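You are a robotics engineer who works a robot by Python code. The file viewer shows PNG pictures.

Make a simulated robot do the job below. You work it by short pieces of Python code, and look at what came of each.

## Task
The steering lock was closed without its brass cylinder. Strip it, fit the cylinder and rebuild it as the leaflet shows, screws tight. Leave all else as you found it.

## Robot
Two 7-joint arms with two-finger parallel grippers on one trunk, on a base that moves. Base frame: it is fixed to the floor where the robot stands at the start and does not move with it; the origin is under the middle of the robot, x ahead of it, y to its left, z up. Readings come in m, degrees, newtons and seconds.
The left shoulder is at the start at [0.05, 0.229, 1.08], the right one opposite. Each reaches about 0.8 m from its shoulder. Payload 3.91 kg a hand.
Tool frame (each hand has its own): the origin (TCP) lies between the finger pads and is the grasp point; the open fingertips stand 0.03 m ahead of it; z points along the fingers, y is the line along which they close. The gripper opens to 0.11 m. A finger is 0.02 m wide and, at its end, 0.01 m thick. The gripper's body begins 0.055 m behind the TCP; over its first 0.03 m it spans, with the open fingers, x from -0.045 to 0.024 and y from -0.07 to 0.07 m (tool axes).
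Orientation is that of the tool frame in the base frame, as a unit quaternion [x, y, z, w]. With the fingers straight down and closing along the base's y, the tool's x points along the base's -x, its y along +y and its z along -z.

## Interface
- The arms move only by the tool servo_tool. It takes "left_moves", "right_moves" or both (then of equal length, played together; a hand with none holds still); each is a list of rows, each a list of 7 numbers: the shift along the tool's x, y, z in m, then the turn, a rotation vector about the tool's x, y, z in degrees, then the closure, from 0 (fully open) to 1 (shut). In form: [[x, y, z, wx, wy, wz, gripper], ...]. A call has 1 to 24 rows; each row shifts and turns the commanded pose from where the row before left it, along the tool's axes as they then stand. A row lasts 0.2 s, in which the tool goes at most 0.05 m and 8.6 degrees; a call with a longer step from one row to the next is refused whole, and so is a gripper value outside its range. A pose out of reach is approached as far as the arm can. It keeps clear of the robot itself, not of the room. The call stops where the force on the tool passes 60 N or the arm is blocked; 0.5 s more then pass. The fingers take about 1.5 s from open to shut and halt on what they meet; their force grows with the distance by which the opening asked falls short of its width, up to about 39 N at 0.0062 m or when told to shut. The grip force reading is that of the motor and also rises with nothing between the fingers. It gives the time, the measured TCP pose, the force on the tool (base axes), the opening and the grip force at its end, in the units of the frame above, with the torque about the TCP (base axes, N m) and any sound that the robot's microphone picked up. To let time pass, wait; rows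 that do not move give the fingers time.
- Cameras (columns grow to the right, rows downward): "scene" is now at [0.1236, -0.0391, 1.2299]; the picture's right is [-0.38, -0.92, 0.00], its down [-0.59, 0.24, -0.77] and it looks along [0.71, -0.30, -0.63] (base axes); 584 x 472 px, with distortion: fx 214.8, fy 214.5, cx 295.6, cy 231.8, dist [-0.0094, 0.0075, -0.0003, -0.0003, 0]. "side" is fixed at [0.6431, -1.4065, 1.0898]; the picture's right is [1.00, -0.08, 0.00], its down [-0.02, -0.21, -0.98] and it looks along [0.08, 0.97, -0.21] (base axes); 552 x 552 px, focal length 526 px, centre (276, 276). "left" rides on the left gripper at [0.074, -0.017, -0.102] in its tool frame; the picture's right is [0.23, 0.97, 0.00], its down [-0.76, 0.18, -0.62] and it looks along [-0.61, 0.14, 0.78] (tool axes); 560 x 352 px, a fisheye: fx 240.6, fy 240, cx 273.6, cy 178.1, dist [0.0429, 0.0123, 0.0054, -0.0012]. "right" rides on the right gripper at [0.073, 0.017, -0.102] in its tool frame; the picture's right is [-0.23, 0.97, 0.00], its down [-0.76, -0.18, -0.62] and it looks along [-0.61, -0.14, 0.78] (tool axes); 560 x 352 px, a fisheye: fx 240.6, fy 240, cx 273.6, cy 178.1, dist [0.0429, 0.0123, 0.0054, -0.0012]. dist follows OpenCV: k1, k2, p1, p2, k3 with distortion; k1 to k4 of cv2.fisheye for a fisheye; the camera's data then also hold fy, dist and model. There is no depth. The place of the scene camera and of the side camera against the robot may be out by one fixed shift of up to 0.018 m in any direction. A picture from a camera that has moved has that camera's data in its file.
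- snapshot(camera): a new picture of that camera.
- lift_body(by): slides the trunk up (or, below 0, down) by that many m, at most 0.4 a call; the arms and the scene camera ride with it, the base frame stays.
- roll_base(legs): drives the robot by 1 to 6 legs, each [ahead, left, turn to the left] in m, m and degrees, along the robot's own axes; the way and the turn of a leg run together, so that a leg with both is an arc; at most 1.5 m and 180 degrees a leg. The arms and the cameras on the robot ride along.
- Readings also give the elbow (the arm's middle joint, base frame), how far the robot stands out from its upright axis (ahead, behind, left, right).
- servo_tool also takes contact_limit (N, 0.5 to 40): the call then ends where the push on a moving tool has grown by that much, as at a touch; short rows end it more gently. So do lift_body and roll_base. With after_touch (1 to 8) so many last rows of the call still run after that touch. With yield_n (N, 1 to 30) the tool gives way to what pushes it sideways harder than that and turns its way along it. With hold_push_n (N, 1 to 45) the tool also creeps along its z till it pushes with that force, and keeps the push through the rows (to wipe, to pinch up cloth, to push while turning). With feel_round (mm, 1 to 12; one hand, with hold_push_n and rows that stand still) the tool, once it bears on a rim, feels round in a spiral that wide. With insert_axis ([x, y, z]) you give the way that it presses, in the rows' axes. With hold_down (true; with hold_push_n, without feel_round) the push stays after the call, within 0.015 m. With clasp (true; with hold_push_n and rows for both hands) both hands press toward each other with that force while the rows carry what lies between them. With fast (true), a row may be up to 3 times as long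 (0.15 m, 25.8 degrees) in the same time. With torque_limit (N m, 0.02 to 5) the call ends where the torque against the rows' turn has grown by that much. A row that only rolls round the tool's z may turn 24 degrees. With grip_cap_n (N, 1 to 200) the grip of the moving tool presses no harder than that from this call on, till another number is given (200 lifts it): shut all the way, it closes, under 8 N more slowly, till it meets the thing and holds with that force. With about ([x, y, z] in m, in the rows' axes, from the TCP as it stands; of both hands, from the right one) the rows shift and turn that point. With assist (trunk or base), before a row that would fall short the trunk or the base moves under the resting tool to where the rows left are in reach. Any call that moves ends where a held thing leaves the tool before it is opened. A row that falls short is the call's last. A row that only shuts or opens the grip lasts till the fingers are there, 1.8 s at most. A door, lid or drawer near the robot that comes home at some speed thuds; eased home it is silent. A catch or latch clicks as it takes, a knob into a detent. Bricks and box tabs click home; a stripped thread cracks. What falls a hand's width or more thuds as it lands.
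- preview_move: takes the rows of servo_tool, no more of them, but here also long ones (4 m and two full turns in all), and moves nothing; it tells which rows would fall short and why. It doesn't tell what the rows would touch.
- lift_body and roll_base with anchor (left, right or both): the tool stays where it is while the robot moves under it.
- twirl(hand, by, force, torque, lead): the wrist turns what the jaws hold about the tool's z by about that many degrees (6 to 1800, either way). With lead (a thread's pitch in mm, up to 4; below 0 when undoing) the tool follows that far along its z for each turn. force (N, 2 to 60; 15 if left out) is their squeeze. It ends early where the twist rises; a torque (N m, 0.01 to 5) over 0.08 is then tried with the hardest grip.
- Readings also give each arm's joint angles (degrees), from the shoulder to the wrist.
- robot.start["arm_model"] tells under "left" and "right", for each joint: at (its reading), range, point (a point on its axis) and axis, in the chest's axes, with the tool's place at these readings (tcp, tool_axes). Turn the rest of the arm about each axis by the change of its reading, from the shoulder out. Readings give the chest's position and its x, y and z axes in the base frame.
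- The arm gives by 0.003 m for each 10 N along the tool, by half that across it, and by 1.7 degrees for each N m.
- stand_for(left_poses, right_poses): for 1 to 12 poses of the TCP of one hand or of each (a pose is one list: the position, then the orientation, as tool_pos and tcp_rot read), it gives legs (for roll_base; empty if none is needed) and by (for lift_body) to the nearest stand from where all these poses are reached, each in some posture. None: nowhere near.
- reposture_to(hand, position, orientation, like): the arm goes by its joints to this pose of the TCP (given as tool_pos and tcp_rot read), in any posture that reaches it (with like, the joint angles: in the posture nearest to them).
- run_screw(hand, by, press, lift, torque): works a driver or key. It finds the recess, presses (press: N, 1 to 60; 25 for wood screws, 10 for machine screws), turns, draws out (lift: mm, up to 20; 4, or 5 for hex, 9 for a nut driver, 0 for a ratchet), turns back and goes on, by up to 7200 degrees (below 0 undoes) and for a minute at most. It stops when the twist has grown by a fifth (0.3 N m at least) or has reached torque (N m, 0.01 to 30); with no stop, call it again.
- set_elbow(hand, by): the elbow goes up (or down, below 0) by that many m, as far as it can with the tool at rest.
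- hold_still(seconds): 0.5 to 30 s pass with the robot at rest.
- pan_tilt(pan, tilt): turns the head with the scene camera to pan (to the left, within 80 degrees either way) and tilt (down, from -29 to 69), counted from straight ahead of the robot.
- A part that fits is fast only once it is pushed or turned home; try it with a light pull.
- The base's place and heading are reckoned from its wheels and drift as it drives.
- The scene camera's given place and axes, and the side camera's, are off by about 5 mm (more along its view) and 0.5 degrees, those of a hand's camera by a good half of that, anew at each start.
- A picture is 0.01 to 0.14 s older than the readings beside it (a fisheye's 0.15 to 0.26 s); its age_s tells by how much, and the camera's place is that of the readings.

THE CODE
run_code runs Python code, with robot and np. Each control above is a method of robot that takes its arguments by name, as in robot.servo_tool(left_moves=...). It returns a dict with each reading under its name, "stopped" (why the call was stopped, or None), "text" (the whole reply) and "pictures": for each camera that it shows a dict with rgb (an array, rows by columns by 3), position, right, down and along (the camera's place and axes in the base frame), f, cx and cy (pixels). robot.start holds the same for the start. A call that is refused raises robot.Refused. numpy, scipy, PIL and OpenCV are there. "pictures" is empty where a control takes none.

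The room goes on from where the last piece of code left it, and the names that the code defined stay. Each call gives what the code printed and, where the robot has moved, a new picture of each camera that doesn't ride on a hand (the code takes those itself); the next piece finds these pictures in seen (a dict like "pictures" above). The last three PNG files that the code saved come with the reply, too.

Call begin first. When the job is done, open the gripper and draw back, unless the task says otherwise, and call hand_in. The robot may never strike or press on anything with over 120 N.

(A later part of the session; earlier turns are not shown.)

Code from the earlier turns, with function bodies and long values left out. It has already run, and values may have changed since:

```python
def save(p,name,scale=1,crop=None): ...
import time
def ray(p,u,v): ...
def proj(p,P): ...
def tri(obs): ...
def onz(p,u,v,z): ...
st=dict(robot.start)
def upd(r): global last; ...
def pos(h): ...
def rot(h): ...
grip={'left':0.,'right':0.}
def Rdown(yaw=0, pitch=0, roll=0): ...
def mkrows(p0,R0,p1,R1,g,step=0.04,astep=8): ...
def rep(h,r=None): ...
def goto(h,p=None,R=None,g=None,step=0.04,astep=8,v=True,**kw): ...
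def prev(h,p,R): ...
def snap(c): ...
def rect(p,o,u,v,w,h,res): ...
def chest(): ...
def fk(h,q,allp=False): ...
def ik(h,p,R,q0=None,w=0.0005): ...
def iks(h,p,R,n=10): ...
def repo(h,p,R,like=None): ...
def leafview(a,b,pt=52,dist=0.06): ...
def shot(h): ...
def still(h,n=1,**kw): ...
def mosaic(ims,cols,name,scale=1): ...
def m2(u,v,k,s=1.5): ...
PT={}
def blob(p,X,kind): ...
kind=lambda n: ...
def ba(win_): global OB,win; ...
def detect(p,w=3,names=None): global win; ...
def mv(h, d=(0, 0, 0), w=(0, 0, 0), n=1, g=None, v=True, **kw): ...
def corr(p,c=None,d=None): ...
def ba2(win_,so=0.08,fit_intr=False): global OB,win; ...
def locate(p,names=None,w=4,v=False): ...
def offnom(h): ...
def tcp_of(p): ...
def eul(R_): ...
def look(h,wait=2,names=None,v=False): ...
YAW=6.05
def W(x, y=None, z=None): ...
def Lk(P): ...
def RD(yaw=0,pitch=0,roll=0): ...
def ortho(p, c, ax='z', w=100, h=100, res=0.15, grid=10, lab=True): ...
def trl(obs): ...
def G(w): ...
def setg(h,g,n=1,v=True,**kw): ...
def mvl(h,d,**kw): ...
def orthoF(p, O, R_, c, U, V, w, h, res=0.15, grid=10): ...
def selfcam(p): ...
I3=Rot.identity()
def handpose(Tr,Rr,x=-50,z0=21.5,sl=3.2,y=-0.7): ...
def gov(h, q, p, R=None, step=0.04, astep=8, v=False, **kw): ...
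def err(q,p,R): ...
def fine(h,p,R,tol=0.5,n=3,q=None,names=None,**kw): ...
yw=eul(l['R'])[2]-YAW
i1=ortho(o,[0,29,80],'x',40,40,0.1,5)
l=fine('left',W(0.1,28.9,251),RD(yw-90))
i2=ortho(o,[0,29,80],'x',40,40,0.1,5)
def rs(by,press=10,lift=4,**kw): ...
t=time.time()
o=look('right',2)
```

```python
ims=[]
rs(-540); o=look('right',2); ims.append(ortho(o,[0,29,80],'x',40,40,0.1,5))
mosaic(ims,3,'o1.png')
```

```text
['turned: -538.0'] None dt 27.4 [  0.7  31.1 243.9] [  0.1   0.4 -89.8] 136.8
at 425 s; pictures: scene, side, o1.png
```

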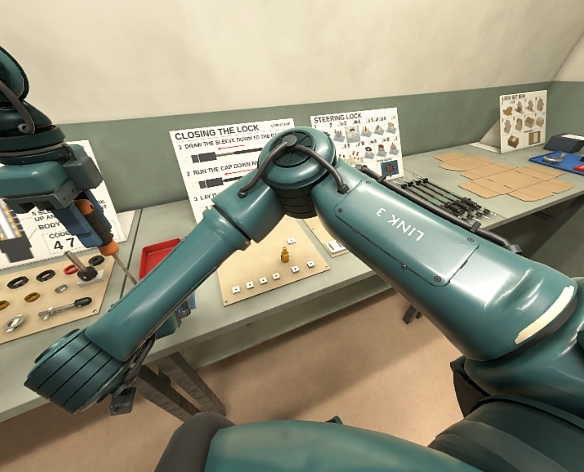

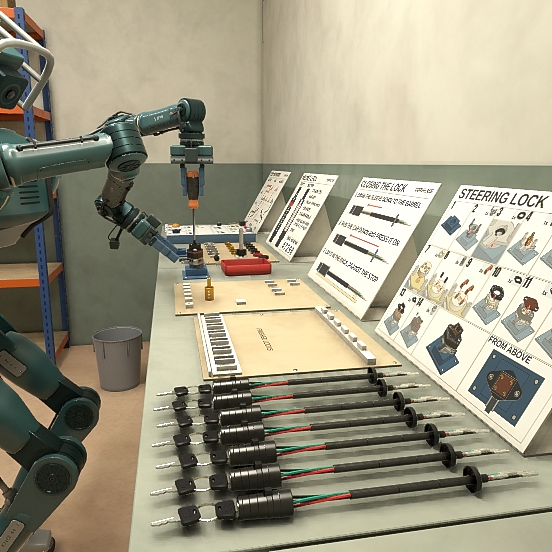

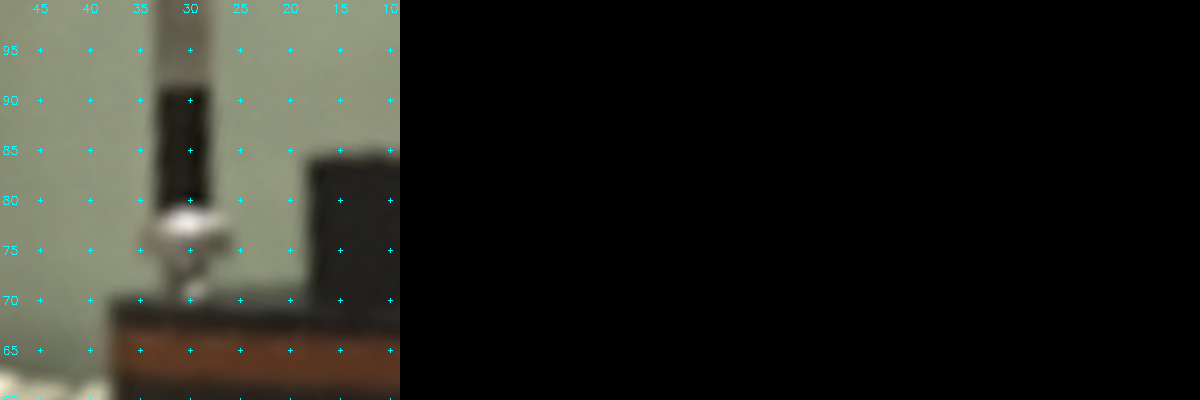

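```python
still('left',3); rep('left'); print(st['left_mean force'],o['d'],o['n'])
mv('left',[0,0,0.006],n=6); mv('left',[0,0,0.014],n=2)
o=look('right',2,v=True); l=look('left',0,v=True)
gam=0.7
mosaic([ortho(o,[0,0,70],'x',100,50,0.1,5),ortho(l,[0,0,70],'z',100,50,0.1,5)],1,'o1.png')
```

```text
left p [0.5432 0.0459 1.0433] e [ -0.2   0.9 -89.7] F [0.7, -0.5, -0.5] M [-0.11, 0.0, 0.03] op 0.0327 gf 39.4 stop None 
[0.16, -0.8, -0.49] [-1.2255  1.0386 -0.6419  0.0071  0.0296  0.0184] 1
left p [0.5421 0.0457 1.0504] e [ -0.2   1.1 -89.8] F [0.4, -0.4, -0.7] M [-0.01, 0.0, 0.02] op 0.0327 gf 39.2 stop None 
left p [0.542  0.0436 1.0645] e [ -0.2   1.1 -89.8] F [-0.3, -0.4, -1.0] M [0.02, 0.03, -0.01] op 0.0327 gf 39.2 stop None 
{'FR': [-0.3, 0.4], 'FL': [0.3, -0.0], 'BR': [-0.4, -0.9], 'BL': [0.4, -1.0]} [-1.66  1.16 -0.64  0.    0.04  0.03]
{'FR': [0.1, 0.2], 'FL': [0.1, -0.1], 'BL': [0.0, 0.0]} [ 1.1  -0.29  0.26 -0.01 -0.04  0.01]
at 429 s; pictures: scene, side, o1.png
```

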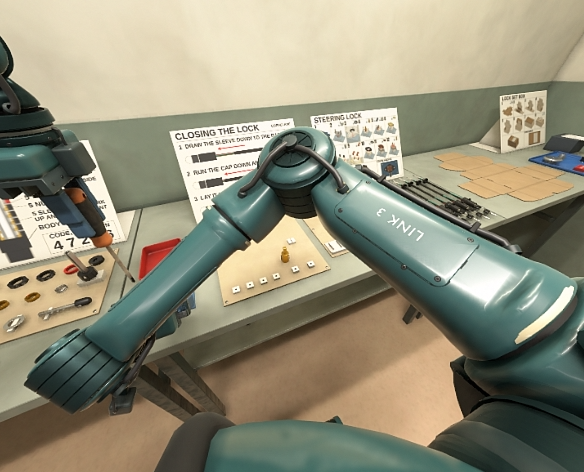

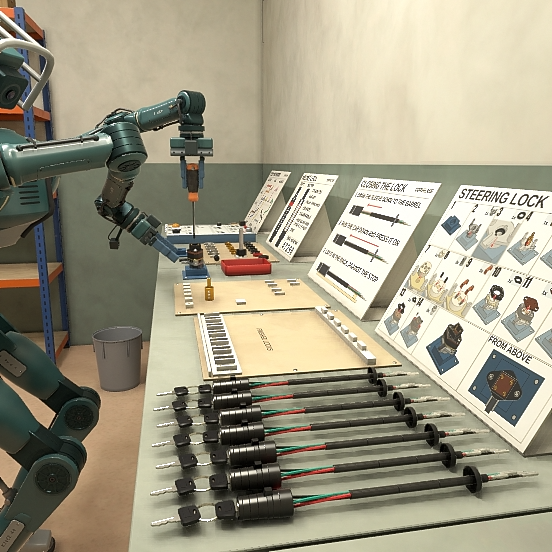

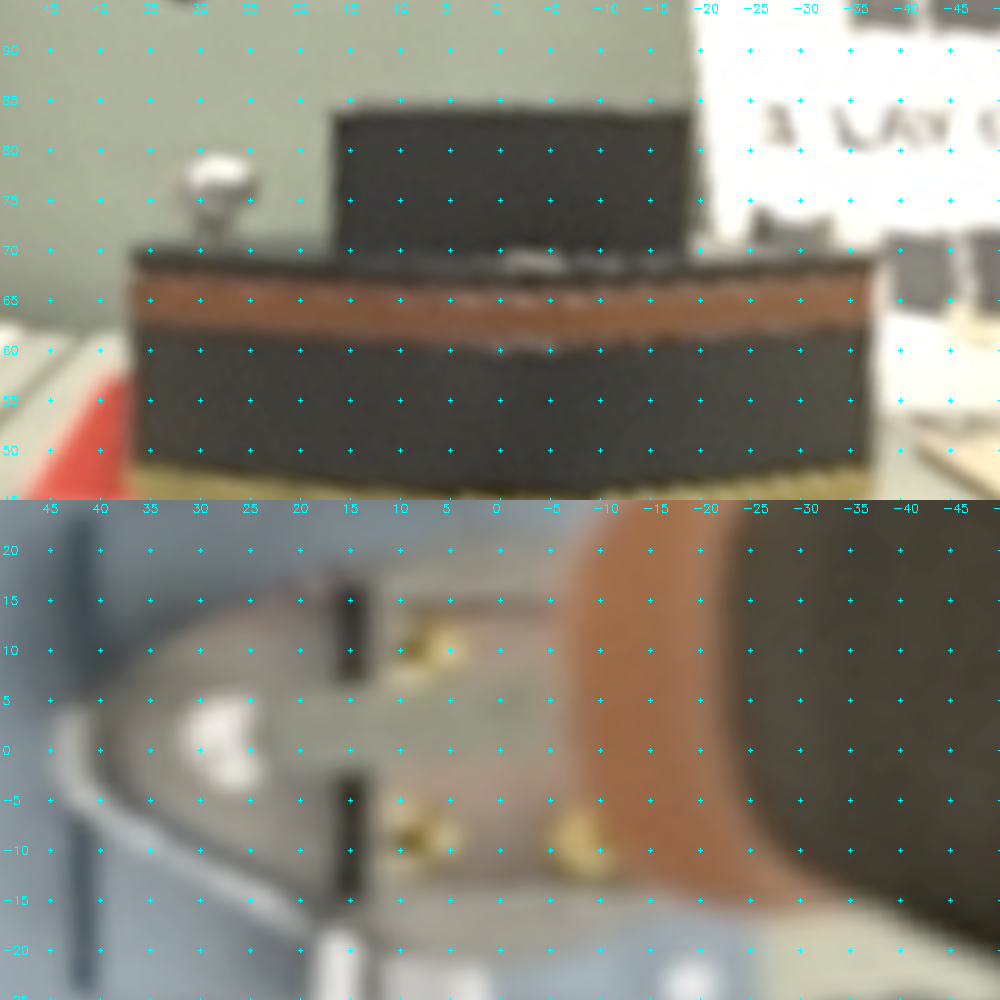

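```python
mv('left',[0,0,0.05],n=2)
goto('left',W(-10,240,330),RD(200)); print(st['left_joint angles'])
goto('right',W(-90,-10,130),RD(-10,35),v=False)
goto('right',W(-10,10,160),RD(-70,5),v=False)
goto('right',W(0,30,135),RD(-90),g=G(10)); still('right',4)
q=look('right',v=True); rep('right')
gam=0.6
save(orthoF(selfcam(q),np.zeros(3),I3,[10,0,22],[0,1,0],[0,0,1],50,40,0.06,5),'o.png'); save(q,'r.png',2)
```

```text
left p [0.5423 0.0451 1.1153] e [ -0.2   1.1 -89.8] F [-0.2, -0.6, -0.4] M [0.01, 0.01, 0.02] op 0.0327 gf 39.2 stop None 
left p [0.5096 0.255  1.128 ] e [   0.3   -0.2 -153.9] F [0.7, -0.2, -1.6] M [-0.01, 0.01, 0.01] op 0.0327 gf 38.9 stop None 
[130.9, 51.7, -109.1, 73.7, -69.5, 110.1, 42.2]
right p [0.544  0.0454 0.9348] e [  0.    0.  -84.2] F [-0.5, 0.1, -0.4] M [-0.01, 0.02, -0.02] op 0.0238 gf 0.2 stop None 
{'FL': [0.0, -0.1], 'BL': [-0.0, -0.1]} [ 0.37  1.   -0.33  0.02 -0.01  0.  ]
right p [0.5439 0.0454 0.9347] e [  0.   0. -84.] F [0.2, -0.1, 0.5] M [0.01, 0.0, -0.02] op 0.0101 gf 0.1 stop None
at 438 s; pictures: scene, side, o.png, r.png
```

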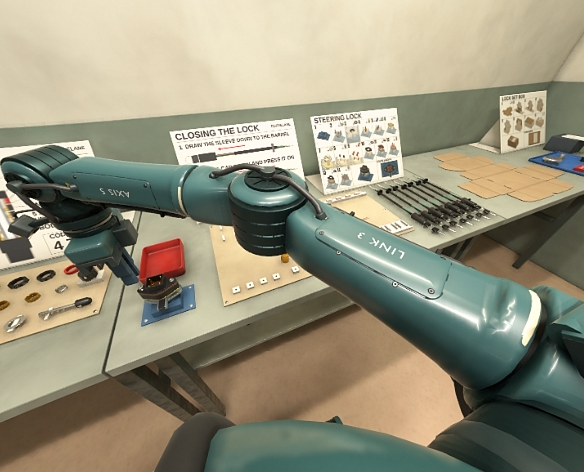

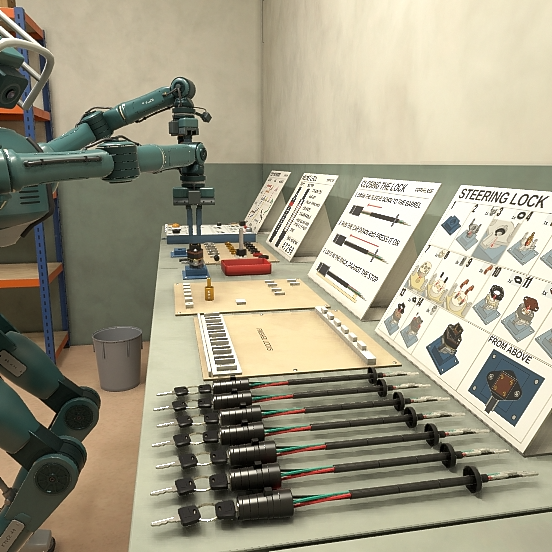

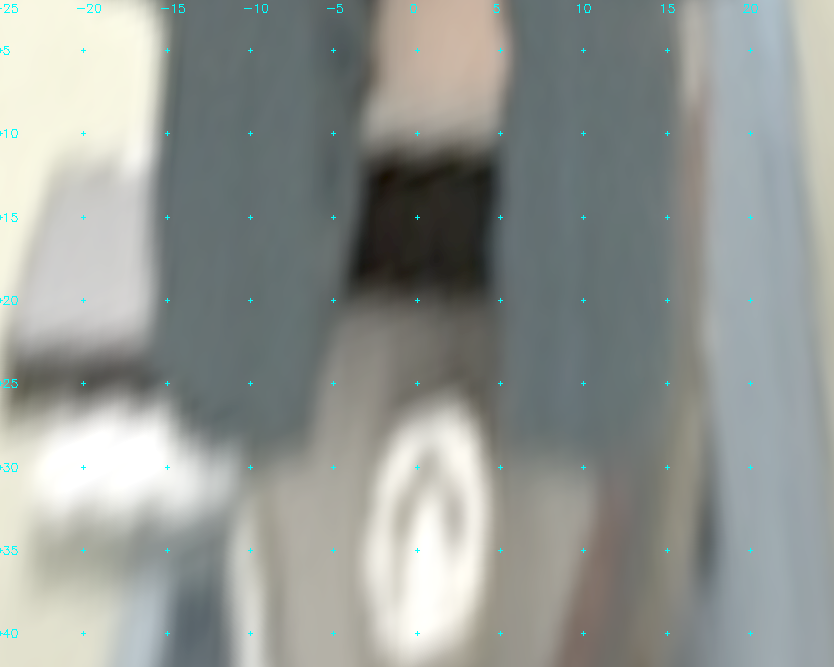

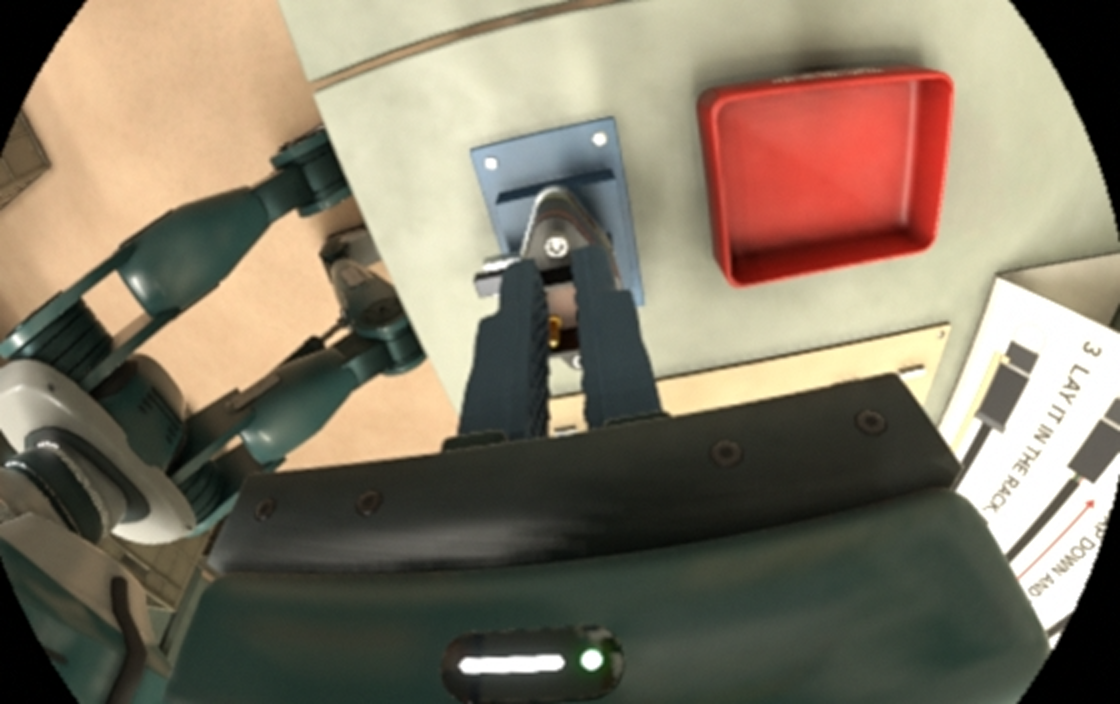

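```python
setg('right',G(20),v=False)
q=fine('right',W(0,29.5,115),RD(-90))
gam=1
i1=ortho(q,[0,29,78],'z',40,40,0.08,5)
gov('right',q,W(0,29.5,103),RD(-90),contact_limit=3,v=True); q=look('right'); print(err(q,W(0,29.5,103),RD(-90)))
mosaic([i1,ortho(q,[0,29,78],'z',40,40,0.08,5)],2,'o.png')
```

```text
right fine err [-0.7  -0.23  0.77] [-0.08  0.08 -0.01] n 2 it 3
right p [0.5413 0.0447 0.9029] e [  0.4   0.2 -83.8] F [-0.2, 0.3, -0.3] M [-0.05, 0.05, 0.0] op 0.0202 gf 0.1 stop None 
(array([0.49, 0.84, 1.02]), array([-0.08, -0.39,  0.07]))
at 444 s; pictures: scene, side, o.png
```

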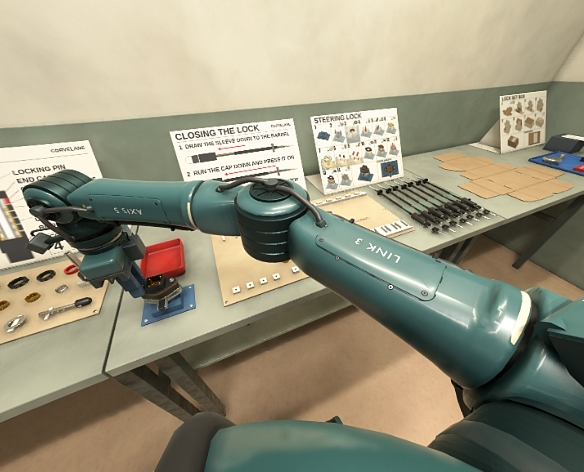

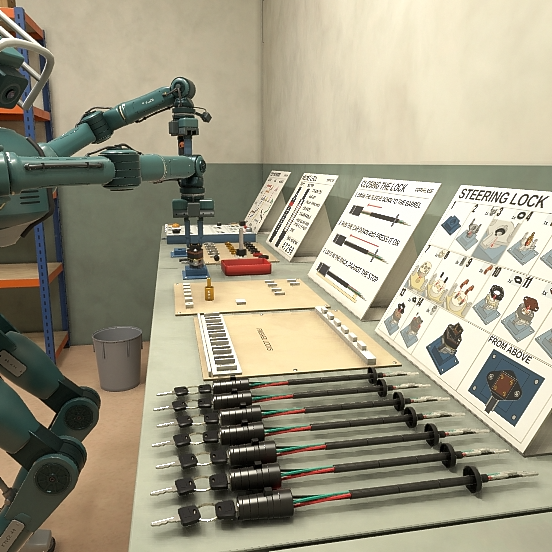

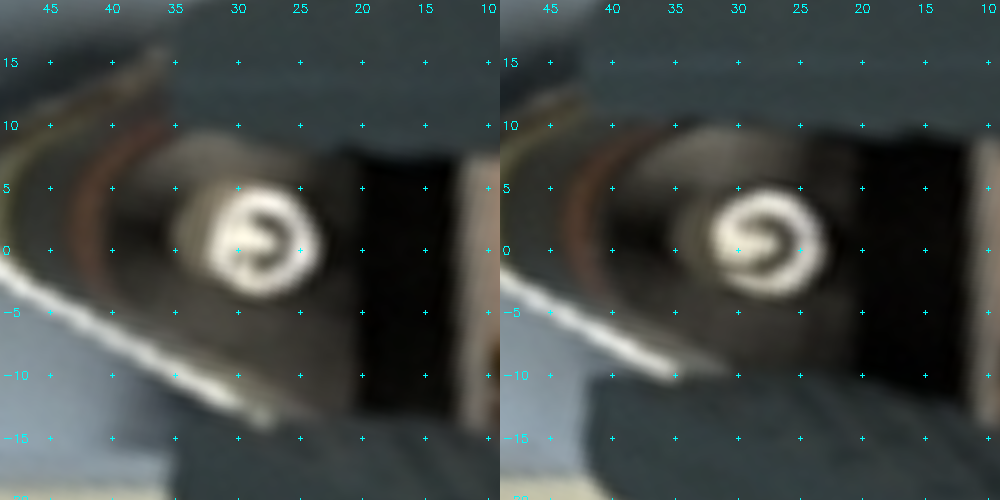

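```python
mvl('right',[0,-1,-1.2])
setg('right',1.0,2,grip_cap_n=15); still('right',2); rep('right')
q0=look('right',0)
r=mvl('right',[0,0,14],n=7,contact_limit=4); still('right',3); rep('right'); print(st['right_mean force'])
q=look('right',0); print(Lk(q0['T']),Lk(q['T']))
mosaic([orthoF(selfcam(x),np.zeros(3),I3,[0,0,28],[0,1,0],[0,0,1],40,50,0.08,5) for x in(q0,q)],2,'o.png'); save(q,'r.png',4,(200,60,360,200))
```

```text
right p [0.5414 0.0463 0.9025] e [  0.4   0.2 -83.8] F [-0.3, 0.9, 1.0] M [0.02, 0.03, 0.0] op 0.0202 gf 0.0 stop None 
right p [0.5419 0.0462 0.9024] e [  0.2   0.2 -83.8] F [0.3, 0.1, 3.3] M [0.03, 0.01, -0.02] op 0.0079 gf 16.0 stop None 
right p [0.5419 0.0462 0.9024] e [  0.2   0.2 -83.8] F [0.2, 0.4, 3.2] M [-0.02, 0.02, -0.02] op 0.0079 gf 16.2 stop None 
right p [0.5409 0.0433 0.9154] e [  0.2   0.2 -83.8] F [-0.2, 0.6, -0.2] M [0.01, 0.02, 0.02] op 0.0079 gf 16.4 stop None 
right p [0.5409 0.0434 0.9153] e [  0.2   0.2 -83.8] F [0.8, -0.3, -0.4] M [0.0, -0.02, -0.01] op 0.0079 gf 16.6 stop None 
[-0.14, 0.39, -0.17]
[  0.2312  29.0069 101.3043] [  0.0334  28.6183 114.9185]
at 449 s; pictures: scene, side, o.png, r.png
```

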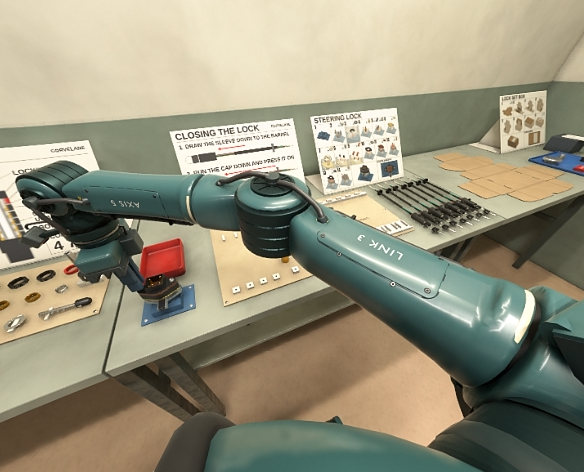

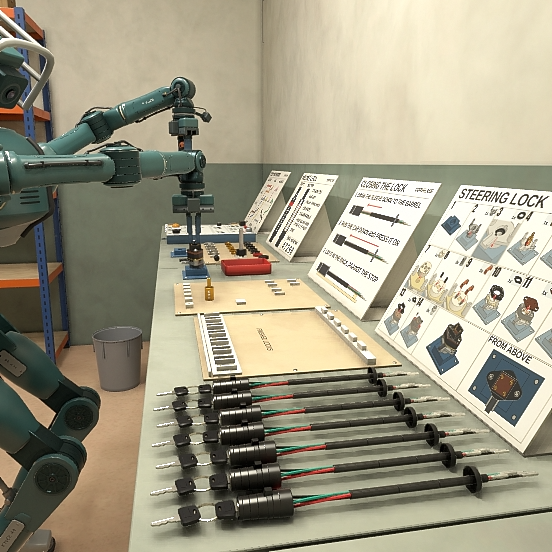

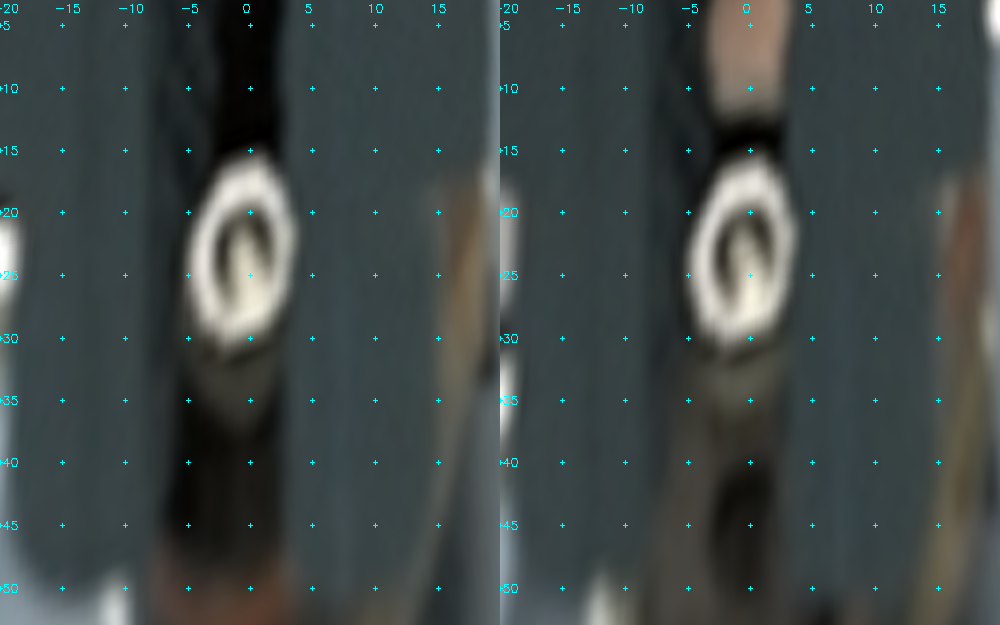

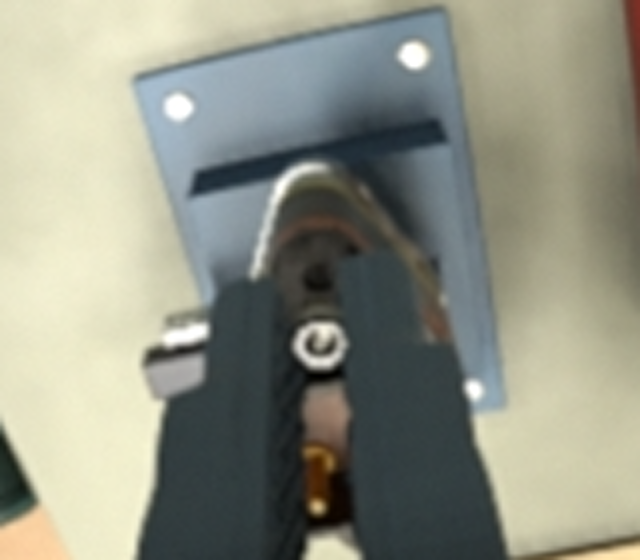

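```python
mvl('right',[0,0,30],n=2,v=False)
H5=Lk(PT['H5']);H6=Lk(PT['H6'])
goto('right',W(-30,-306,130),RD(-90),v=False)
goto('right',W(H5[0]+0.3,H5[1],58),RD(-90))
q=fine('right',W(H5[0]+0.3,H5[1],53),RD(-90),tol=0.35,n=4)
print(detect(q,2).keys())
gam=1
save(q,'r.png',4,(180,0,380,200))
```

```text
right p [ 0.5472 -0.2935  0.8576] e [ -0.3   0.  -83.8] F [-1.3, 0.4, 0.1] M [0.0, 0.02, 0.02] op 0.0079 gf 16.3 stop None 
right fine err [0.26 0.21 0.49] [-0.06 -0.16  0.03] n 1 it 2
dict_keys(['H4', 'H5'])
at 455 s; pictures: scene, side, r.png
```

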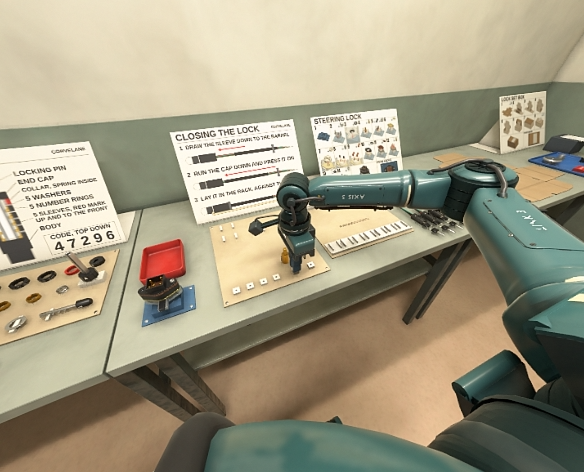

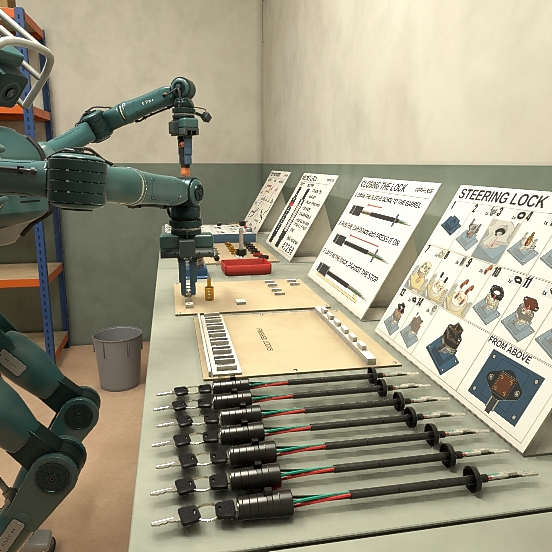

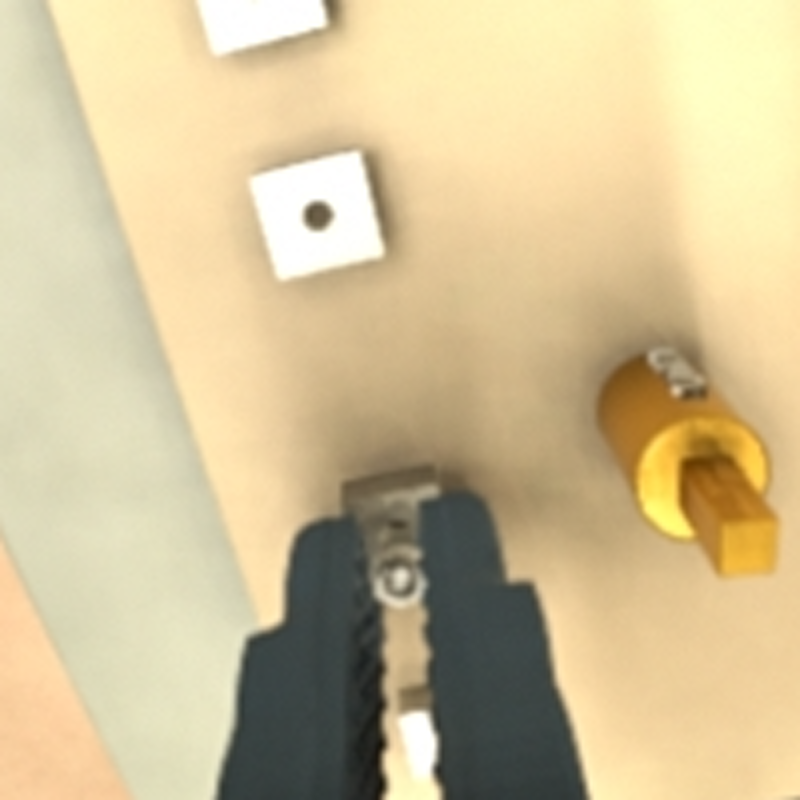

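```python
NM=['H1','H2','H3','H4']
q=fine('right',W(H5[0]+0.3,H5[1],51),RD(-90),tol=0.35,n=4,names=NM)
r=mvl('right',[0,0,-6.5],n=10,contact_limit=2)
q=look('right',3,names=NM); print(Lk(q['T']),Lk(pos('right')),st['right_mean force'])
save(q,'r.png',6,(230,90,330,180))
```

```text
right fine err [-0.28  0.37  0.08] [-0.05  0.42  0.1 ] n 1 it 4
right p [ 0.5458 -0.2896  0.8441] e [ -0.4   0.1 -83.8] F [0.6, -0.6, -0.8] M [-0.01, -0.01, -0.01] op 0.0079 gf 15.8 stop stopped in row 10 (right hand): the force on the tool changed by as much as was asked; the commanded pose now lies on the row's line, as far along as the tool got 
[ -29.2999 -306.4331   44.5024] [ -30.7642 -303.5482   44.1   ] [0.02, -0.04, 0.18]
at 464 s; pictures: scene, side, r.png
```

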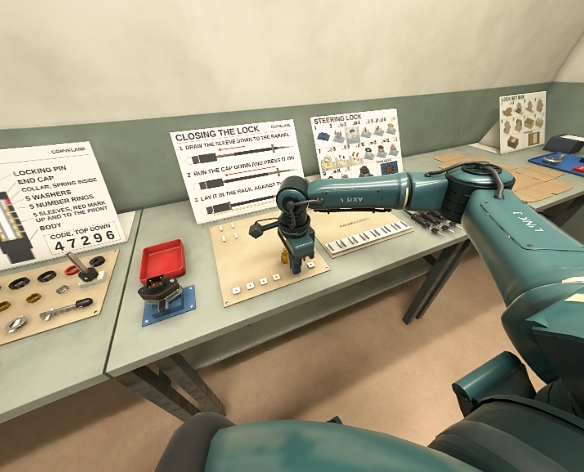

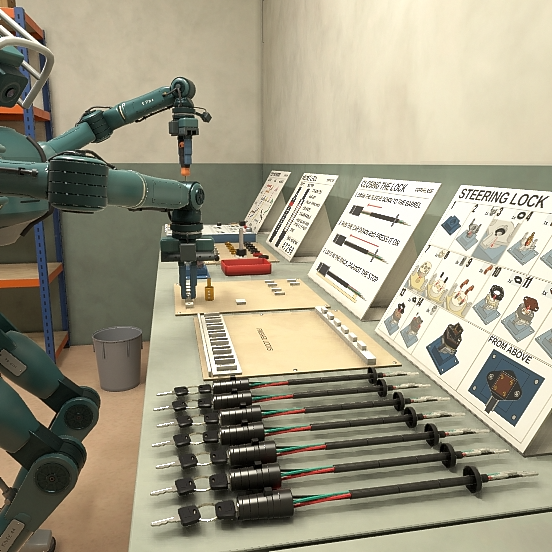

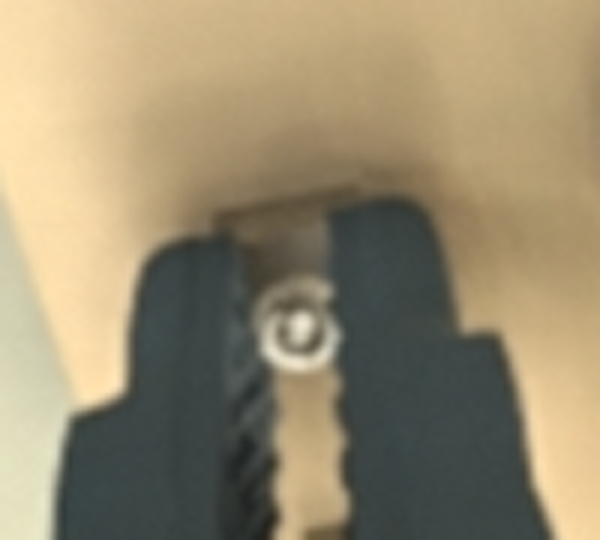

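```python
setg('right',G(18),2)
mvl('right',[0,0,25],n=3)
q=look('right',names=NM)
save(ortho(q,[-30,-306,17],'z',40,40,0.08,5),'o.png')
```

```text
right p [ 0.5458 -0.2895  0.844 ] e [ -0.4   0.1 -83.8] F [-1.0, 0.3, -0.3] M [0.01, 0.02, 0.02] op 0.018 gf 0.0 stop None 
right p [ 0.5459 -0.2904  0.8684] e [ -0.4   0.1 -83.8] F [-0.3, 0.1, 0.0] M [-0.01, -0.01, 0.01] op 0.018 gf 0.0 stop None
at 466 s; pictures: scene, side, o.png
```

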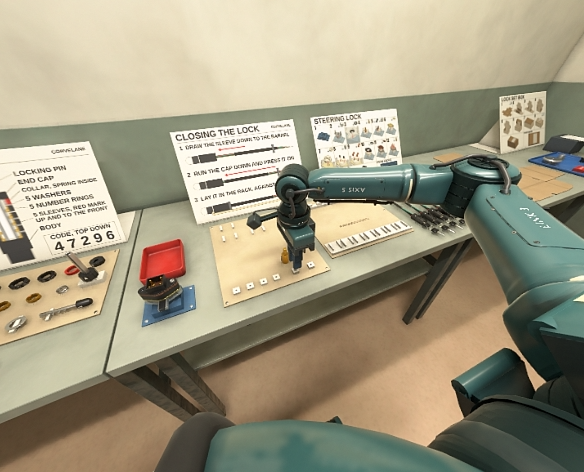

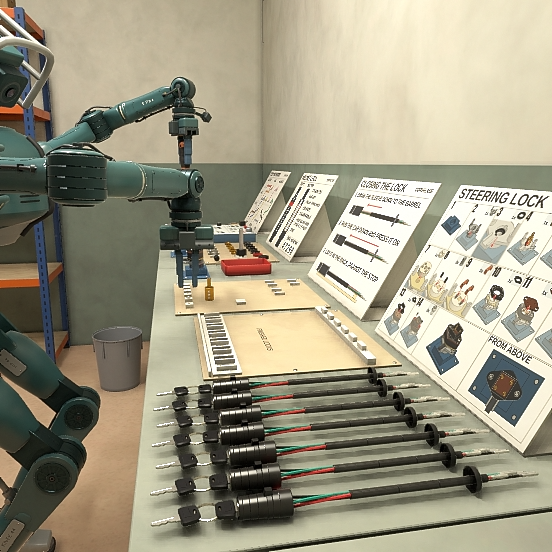

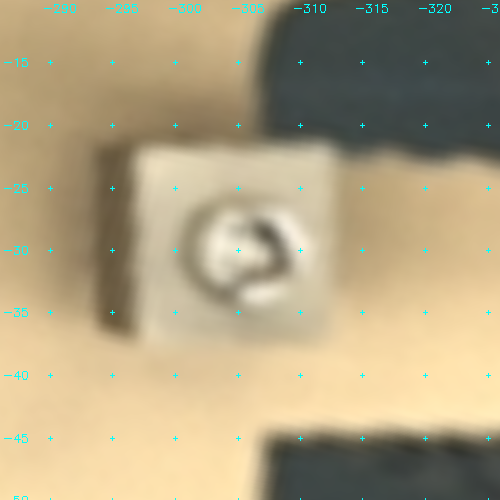

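```python
PT5=PT.pop('H5')
mvl('right',[0,0,60],n=2,v=False)
goto('right',W(-80,-200,150),RD(-50,15),g=0.0,v=False)
goto('right',W(-105,-70,110),RD(-20,40),v=False)
goto('right',W(-70,-20,75),RD(0,48))
goto('left',W(0,-29,300),RD(135),v=False)
goto('left',W(0,-29,258),RD(135))
l=fine('left',W(0.1,-28.8,251),RD(135))
gam=0.7
o=look('right',0); save(ortho(o,[0,-29,80],'x',40,40,0.1,5),'o0.png'); save(ortho(l,[0,-29,75],'z',40,40,0.1,5),'o1.png')
```

```text
right p [ 0.475  -0.0105  0.8739] e [  0.1 -48.    6.5] F [-0.8, 0.1, 0.1] M [0.0, -0.01, 0.0] op 0.1096 gf 0.1 stop None 
left p [ 0.5485 -0.0118  1.058 ] e [ -0.2  -0.2 141. ] F [-0.7, 0.1, -0.7] M [-0.01, 0.01, 0.03] op 0.0327 gf 38.9 stop None 
left fine err [0.59 1.09 0.88] [-0.29  0.25 -0.16] n 7 it 3
at 478 s; pictures: scene, side, o0.png, o1.png
```

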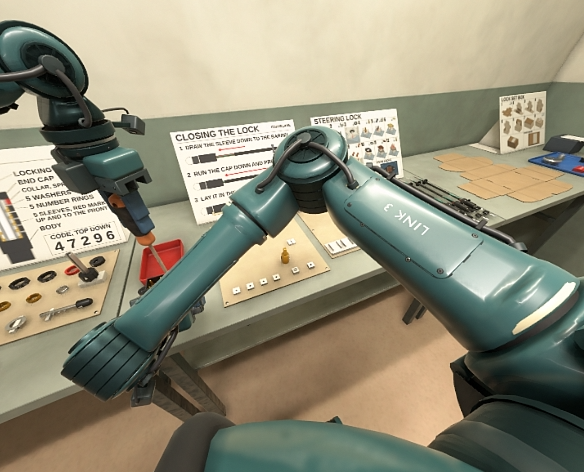

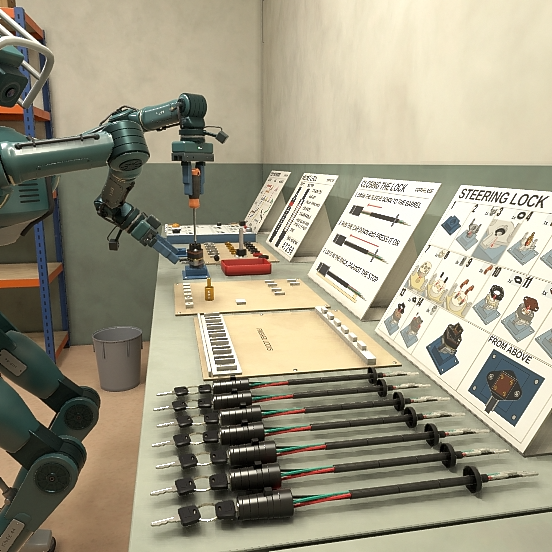

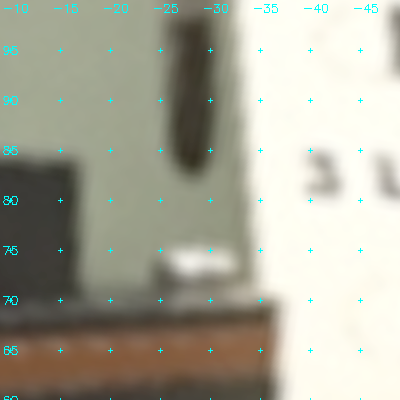

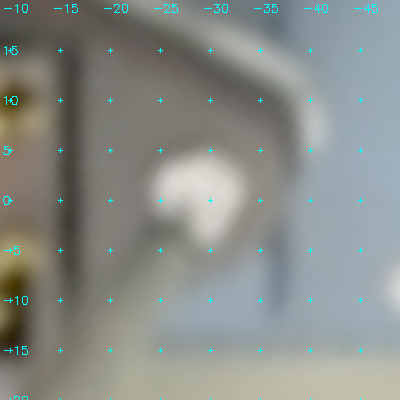

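```python
ims=[];tot=0
def turned(r): return r.get('turned')
for i in range(2):
    r=rs(-1000+0 if i==0 else max(-1000,-1100-tot)); tot+=turned(r); o=look('right',2); ims.append(ortho(o,[0,-29,80],'x',40,40,0.1,5))
    if r['stopped']: break
print(tot); mosaic(ims,2,'o1.png')
```

```text
['turned: -408.0', 'stopped: the work gives way under the push'] the work gives way under the push dt 61.3 [  5.5 -36.1 227.3] [   0.7   -0.6 -103.8] 128.7
-408.0
at 540 s; pictures: scene, side, o1.png
```

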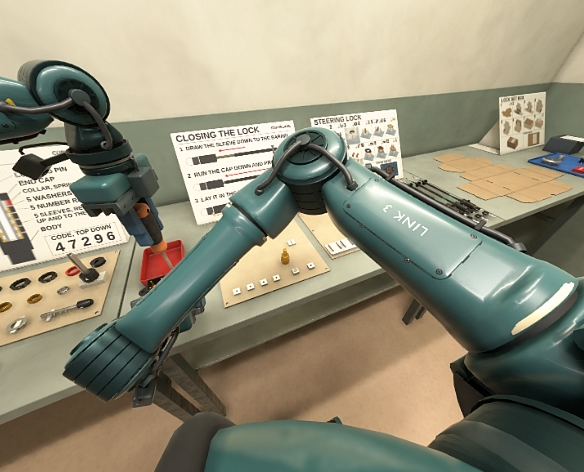

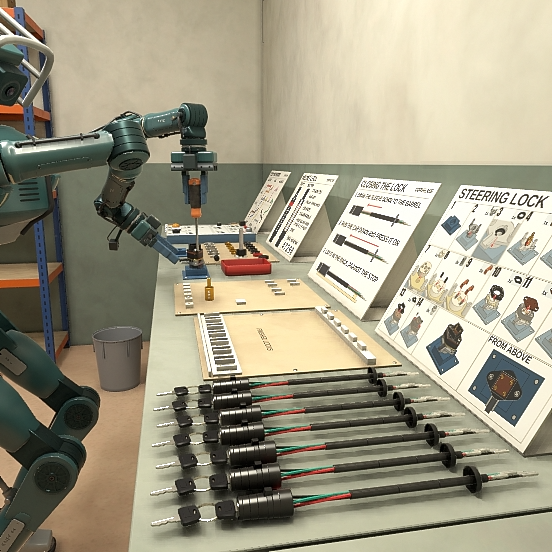

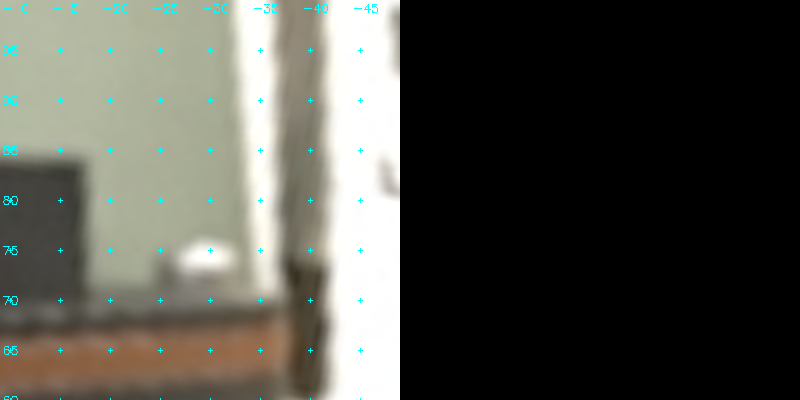

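```python
rep('left'); save(o,'r.png',2)
mvl('left',[1,-1.5,5],n=2); mvl('left',[0,0,28],n=4)
l=fine('left',W(0.1,-28.8,255),RD(250)); o=look('right',0); i1=ortho(o,[0,-29,85],'x',40,40,0.1,5); print(Lk(l['T']),eul(l['R']))
goto('left',W(0.1,-28.8,255),RD(180));l=fine('left',W(0.1,-28.8,255),RD(180)); o=look('right',0); i2=ortho(o,[0,-29,85],'x',40,40,0.1,5);print(Lk(l['T']),eul(l['R']))
mosaic([i1,i2],2,'o.png'); save(l,'l.png',2)
```

```text
left p [ 0.5523 -0.0201  1.0275] e [   0.6   -0.5 -103.8] F [-0.4, -0.1, -1.0] M [-0.01, 0.01, -0.01] op 0.0323 gf 39.1 stop None 
left p [ 0.5549 -0.0229  1.0327] e [   0.7   -0.6 -103.8] F [0.6, 0.2, -1.2] M [-0.04, -0.01, 0.02] op 0.0323 gf 39.0 stop None 
left p [ 0.5543 -0.0226  1.0609] e [   0.6   -0.5 -103.6] F [-0.2, 0.3, -0.3] M [0.0, 0.0, 0.0] op 0.0323 gf 38.9 stop None 
left fine err [-0.47  0.23  0.13] [-0.05 -0.23  0.25] n 4 it 2
[ -0.3681 -28.5724 255.1325] [   0.2328    0.0335 -103.696 ]
left p [ 0.5493 -0.0135  1.0547] e [  -0.    -0.3 -174.4] F [-0.3, -0.5, -0.9] M [0.01, -0.01, 0.01] op 0.0323 gf 39.1 stop None 
left fine err [-1.18  1.12 -0.81] [-0.32 -0.14  0.42] n 9 it 3
[ -1.082  -27.678  254.1908] [   0.3223    0.1388 -173.526 ]
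at 550 s; pictures: scene, side, r.png, o.png, l.png
```

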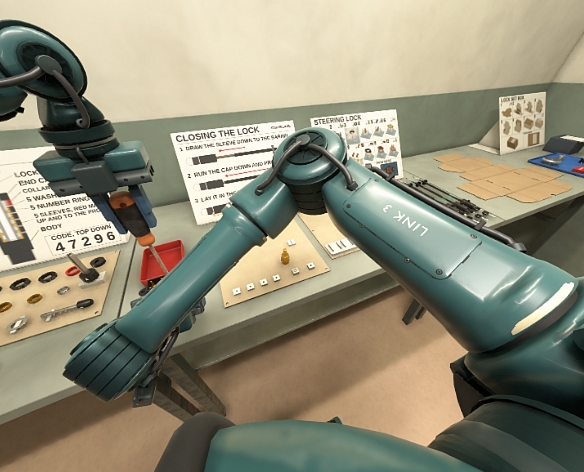

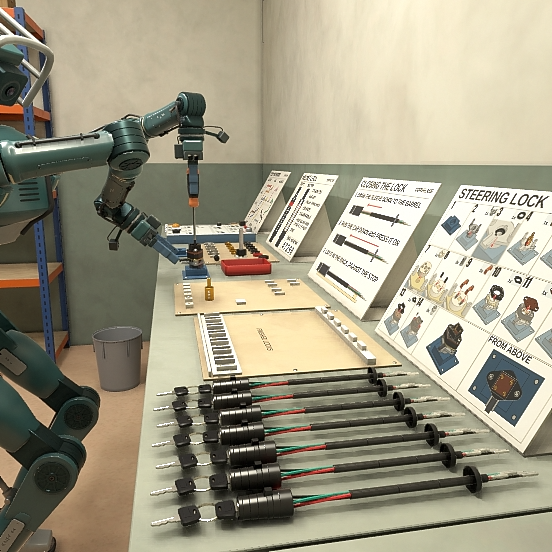

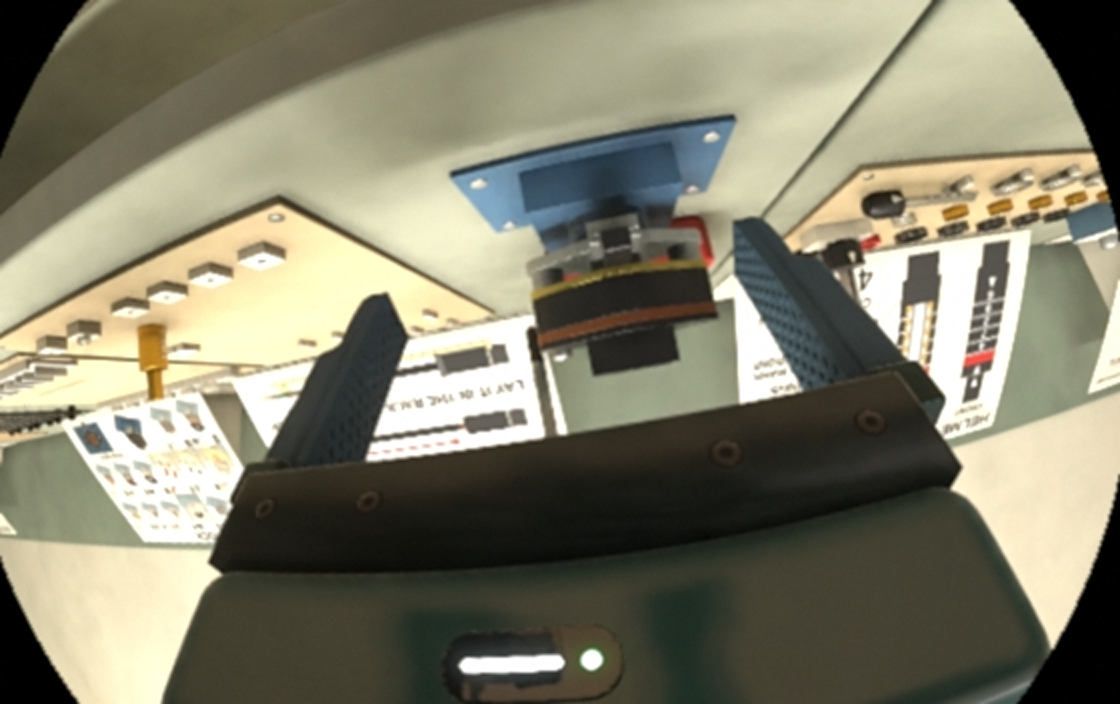

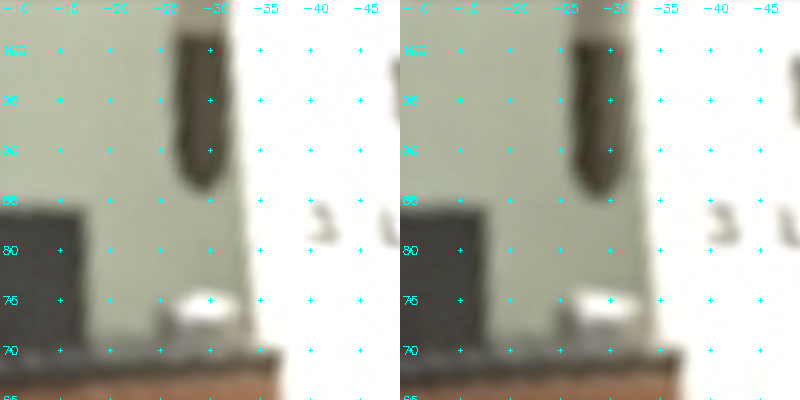

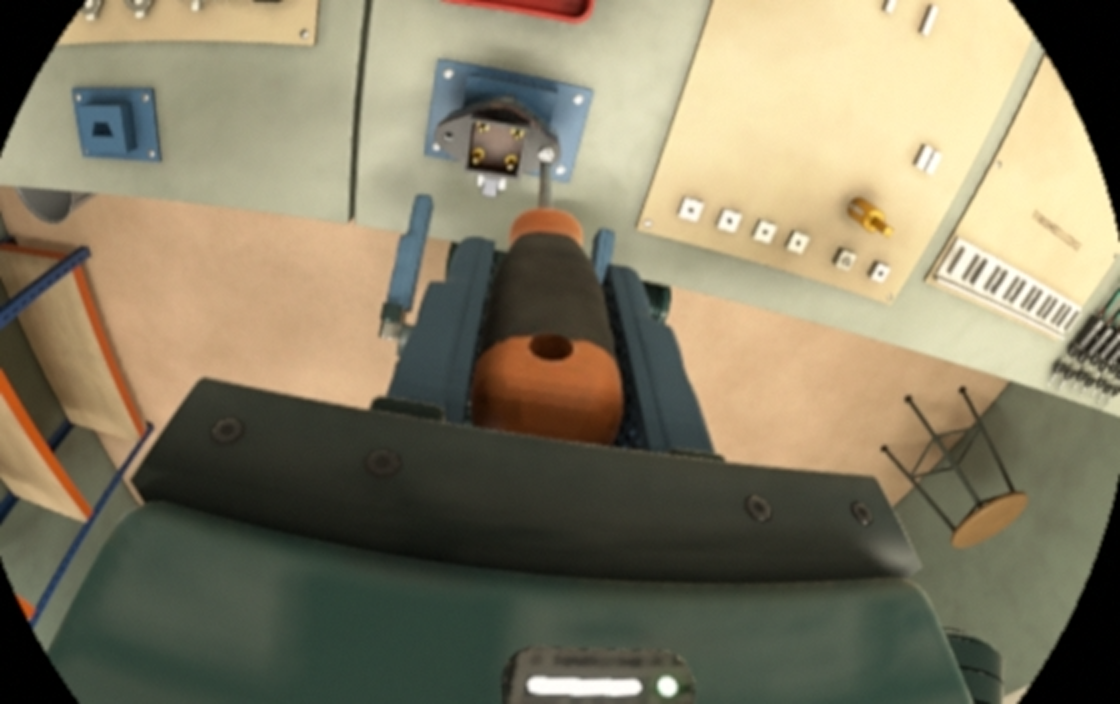

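```python
TIPL=169.3
def tipof(q): return Lk(q['T']+q['R'].apply([0,0,TIPL*0.001]))
def aim(xy,ztip,yaw,n=3,tol=0.6):
    R_=RD(yaw)
    for i in range(n+1):
        l=look('left'); e=tipof(l)-np.array([*xy,ztip]); a=np.degrees((l['R']*R_.inv()).as_rotvec())
        if i==n or (np.abs(e[:2]).max()<tol and abs(e[2])<1.5 and np.abs(a[:2]).max()<0.6): break
        if np.abs(a[:2]).max()>0.6 or abs(a[2])>3: gov('left',l,W(*xy,ztip+TIPL),R_)
        else: mvl('left',-e*0.8,v=False)
    print('aim',e.round(2),a.round(2),l['n'],i); return l
def roll(h,deg,step=20,**kw):
    n=int(np.ceil(abs(deg)/step))
    return upd(robot.servo_tool(**{h+'_moves':[[0,0,0,0,0,-deg/n,grip[h]]]*n},**kw))
def obs(y,z=80):
    o=look('right',2); return ortho(o,[0,y,z],'x',30,36,0.1,5)
print(st['left_joint angles'])
roll('left',-195); print(st['left_joint angles'],eul(rot('left')))
l=aim((0.1,-28.8),80,-15); ims=[obs(-29)]
mvl('left',[0,0,-8],n=8,contact_limit=3); ims.append(obs(-29)); print(tipof(look('left',0)))
mosaic(ims,4,'o.png')
```

```text
[109.6, 25.9, -89.5, 82.8, -73.4, 100.8, 59.7]
[108.0, 25.8, -87.2, 82.8, -75.0, 102.3, -134.9] [ 0.0086 -0.1143 -8.604 ]
aim [-0.51 -0.54 -0.52] [-0.01 -0.07  0.45] 9 3
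left p [ 0.5475 -0.0133  1.0419] e [-0.   0.1 -8.5] F [-0.9, -0.1, 0.9] M [0.01, 0.07, 0.02] op 0.0323 gf 38.9 stop None 
[ -0.4523 -29.103   73.1169]
at 559 s; pictures: scene, side, o.png
```

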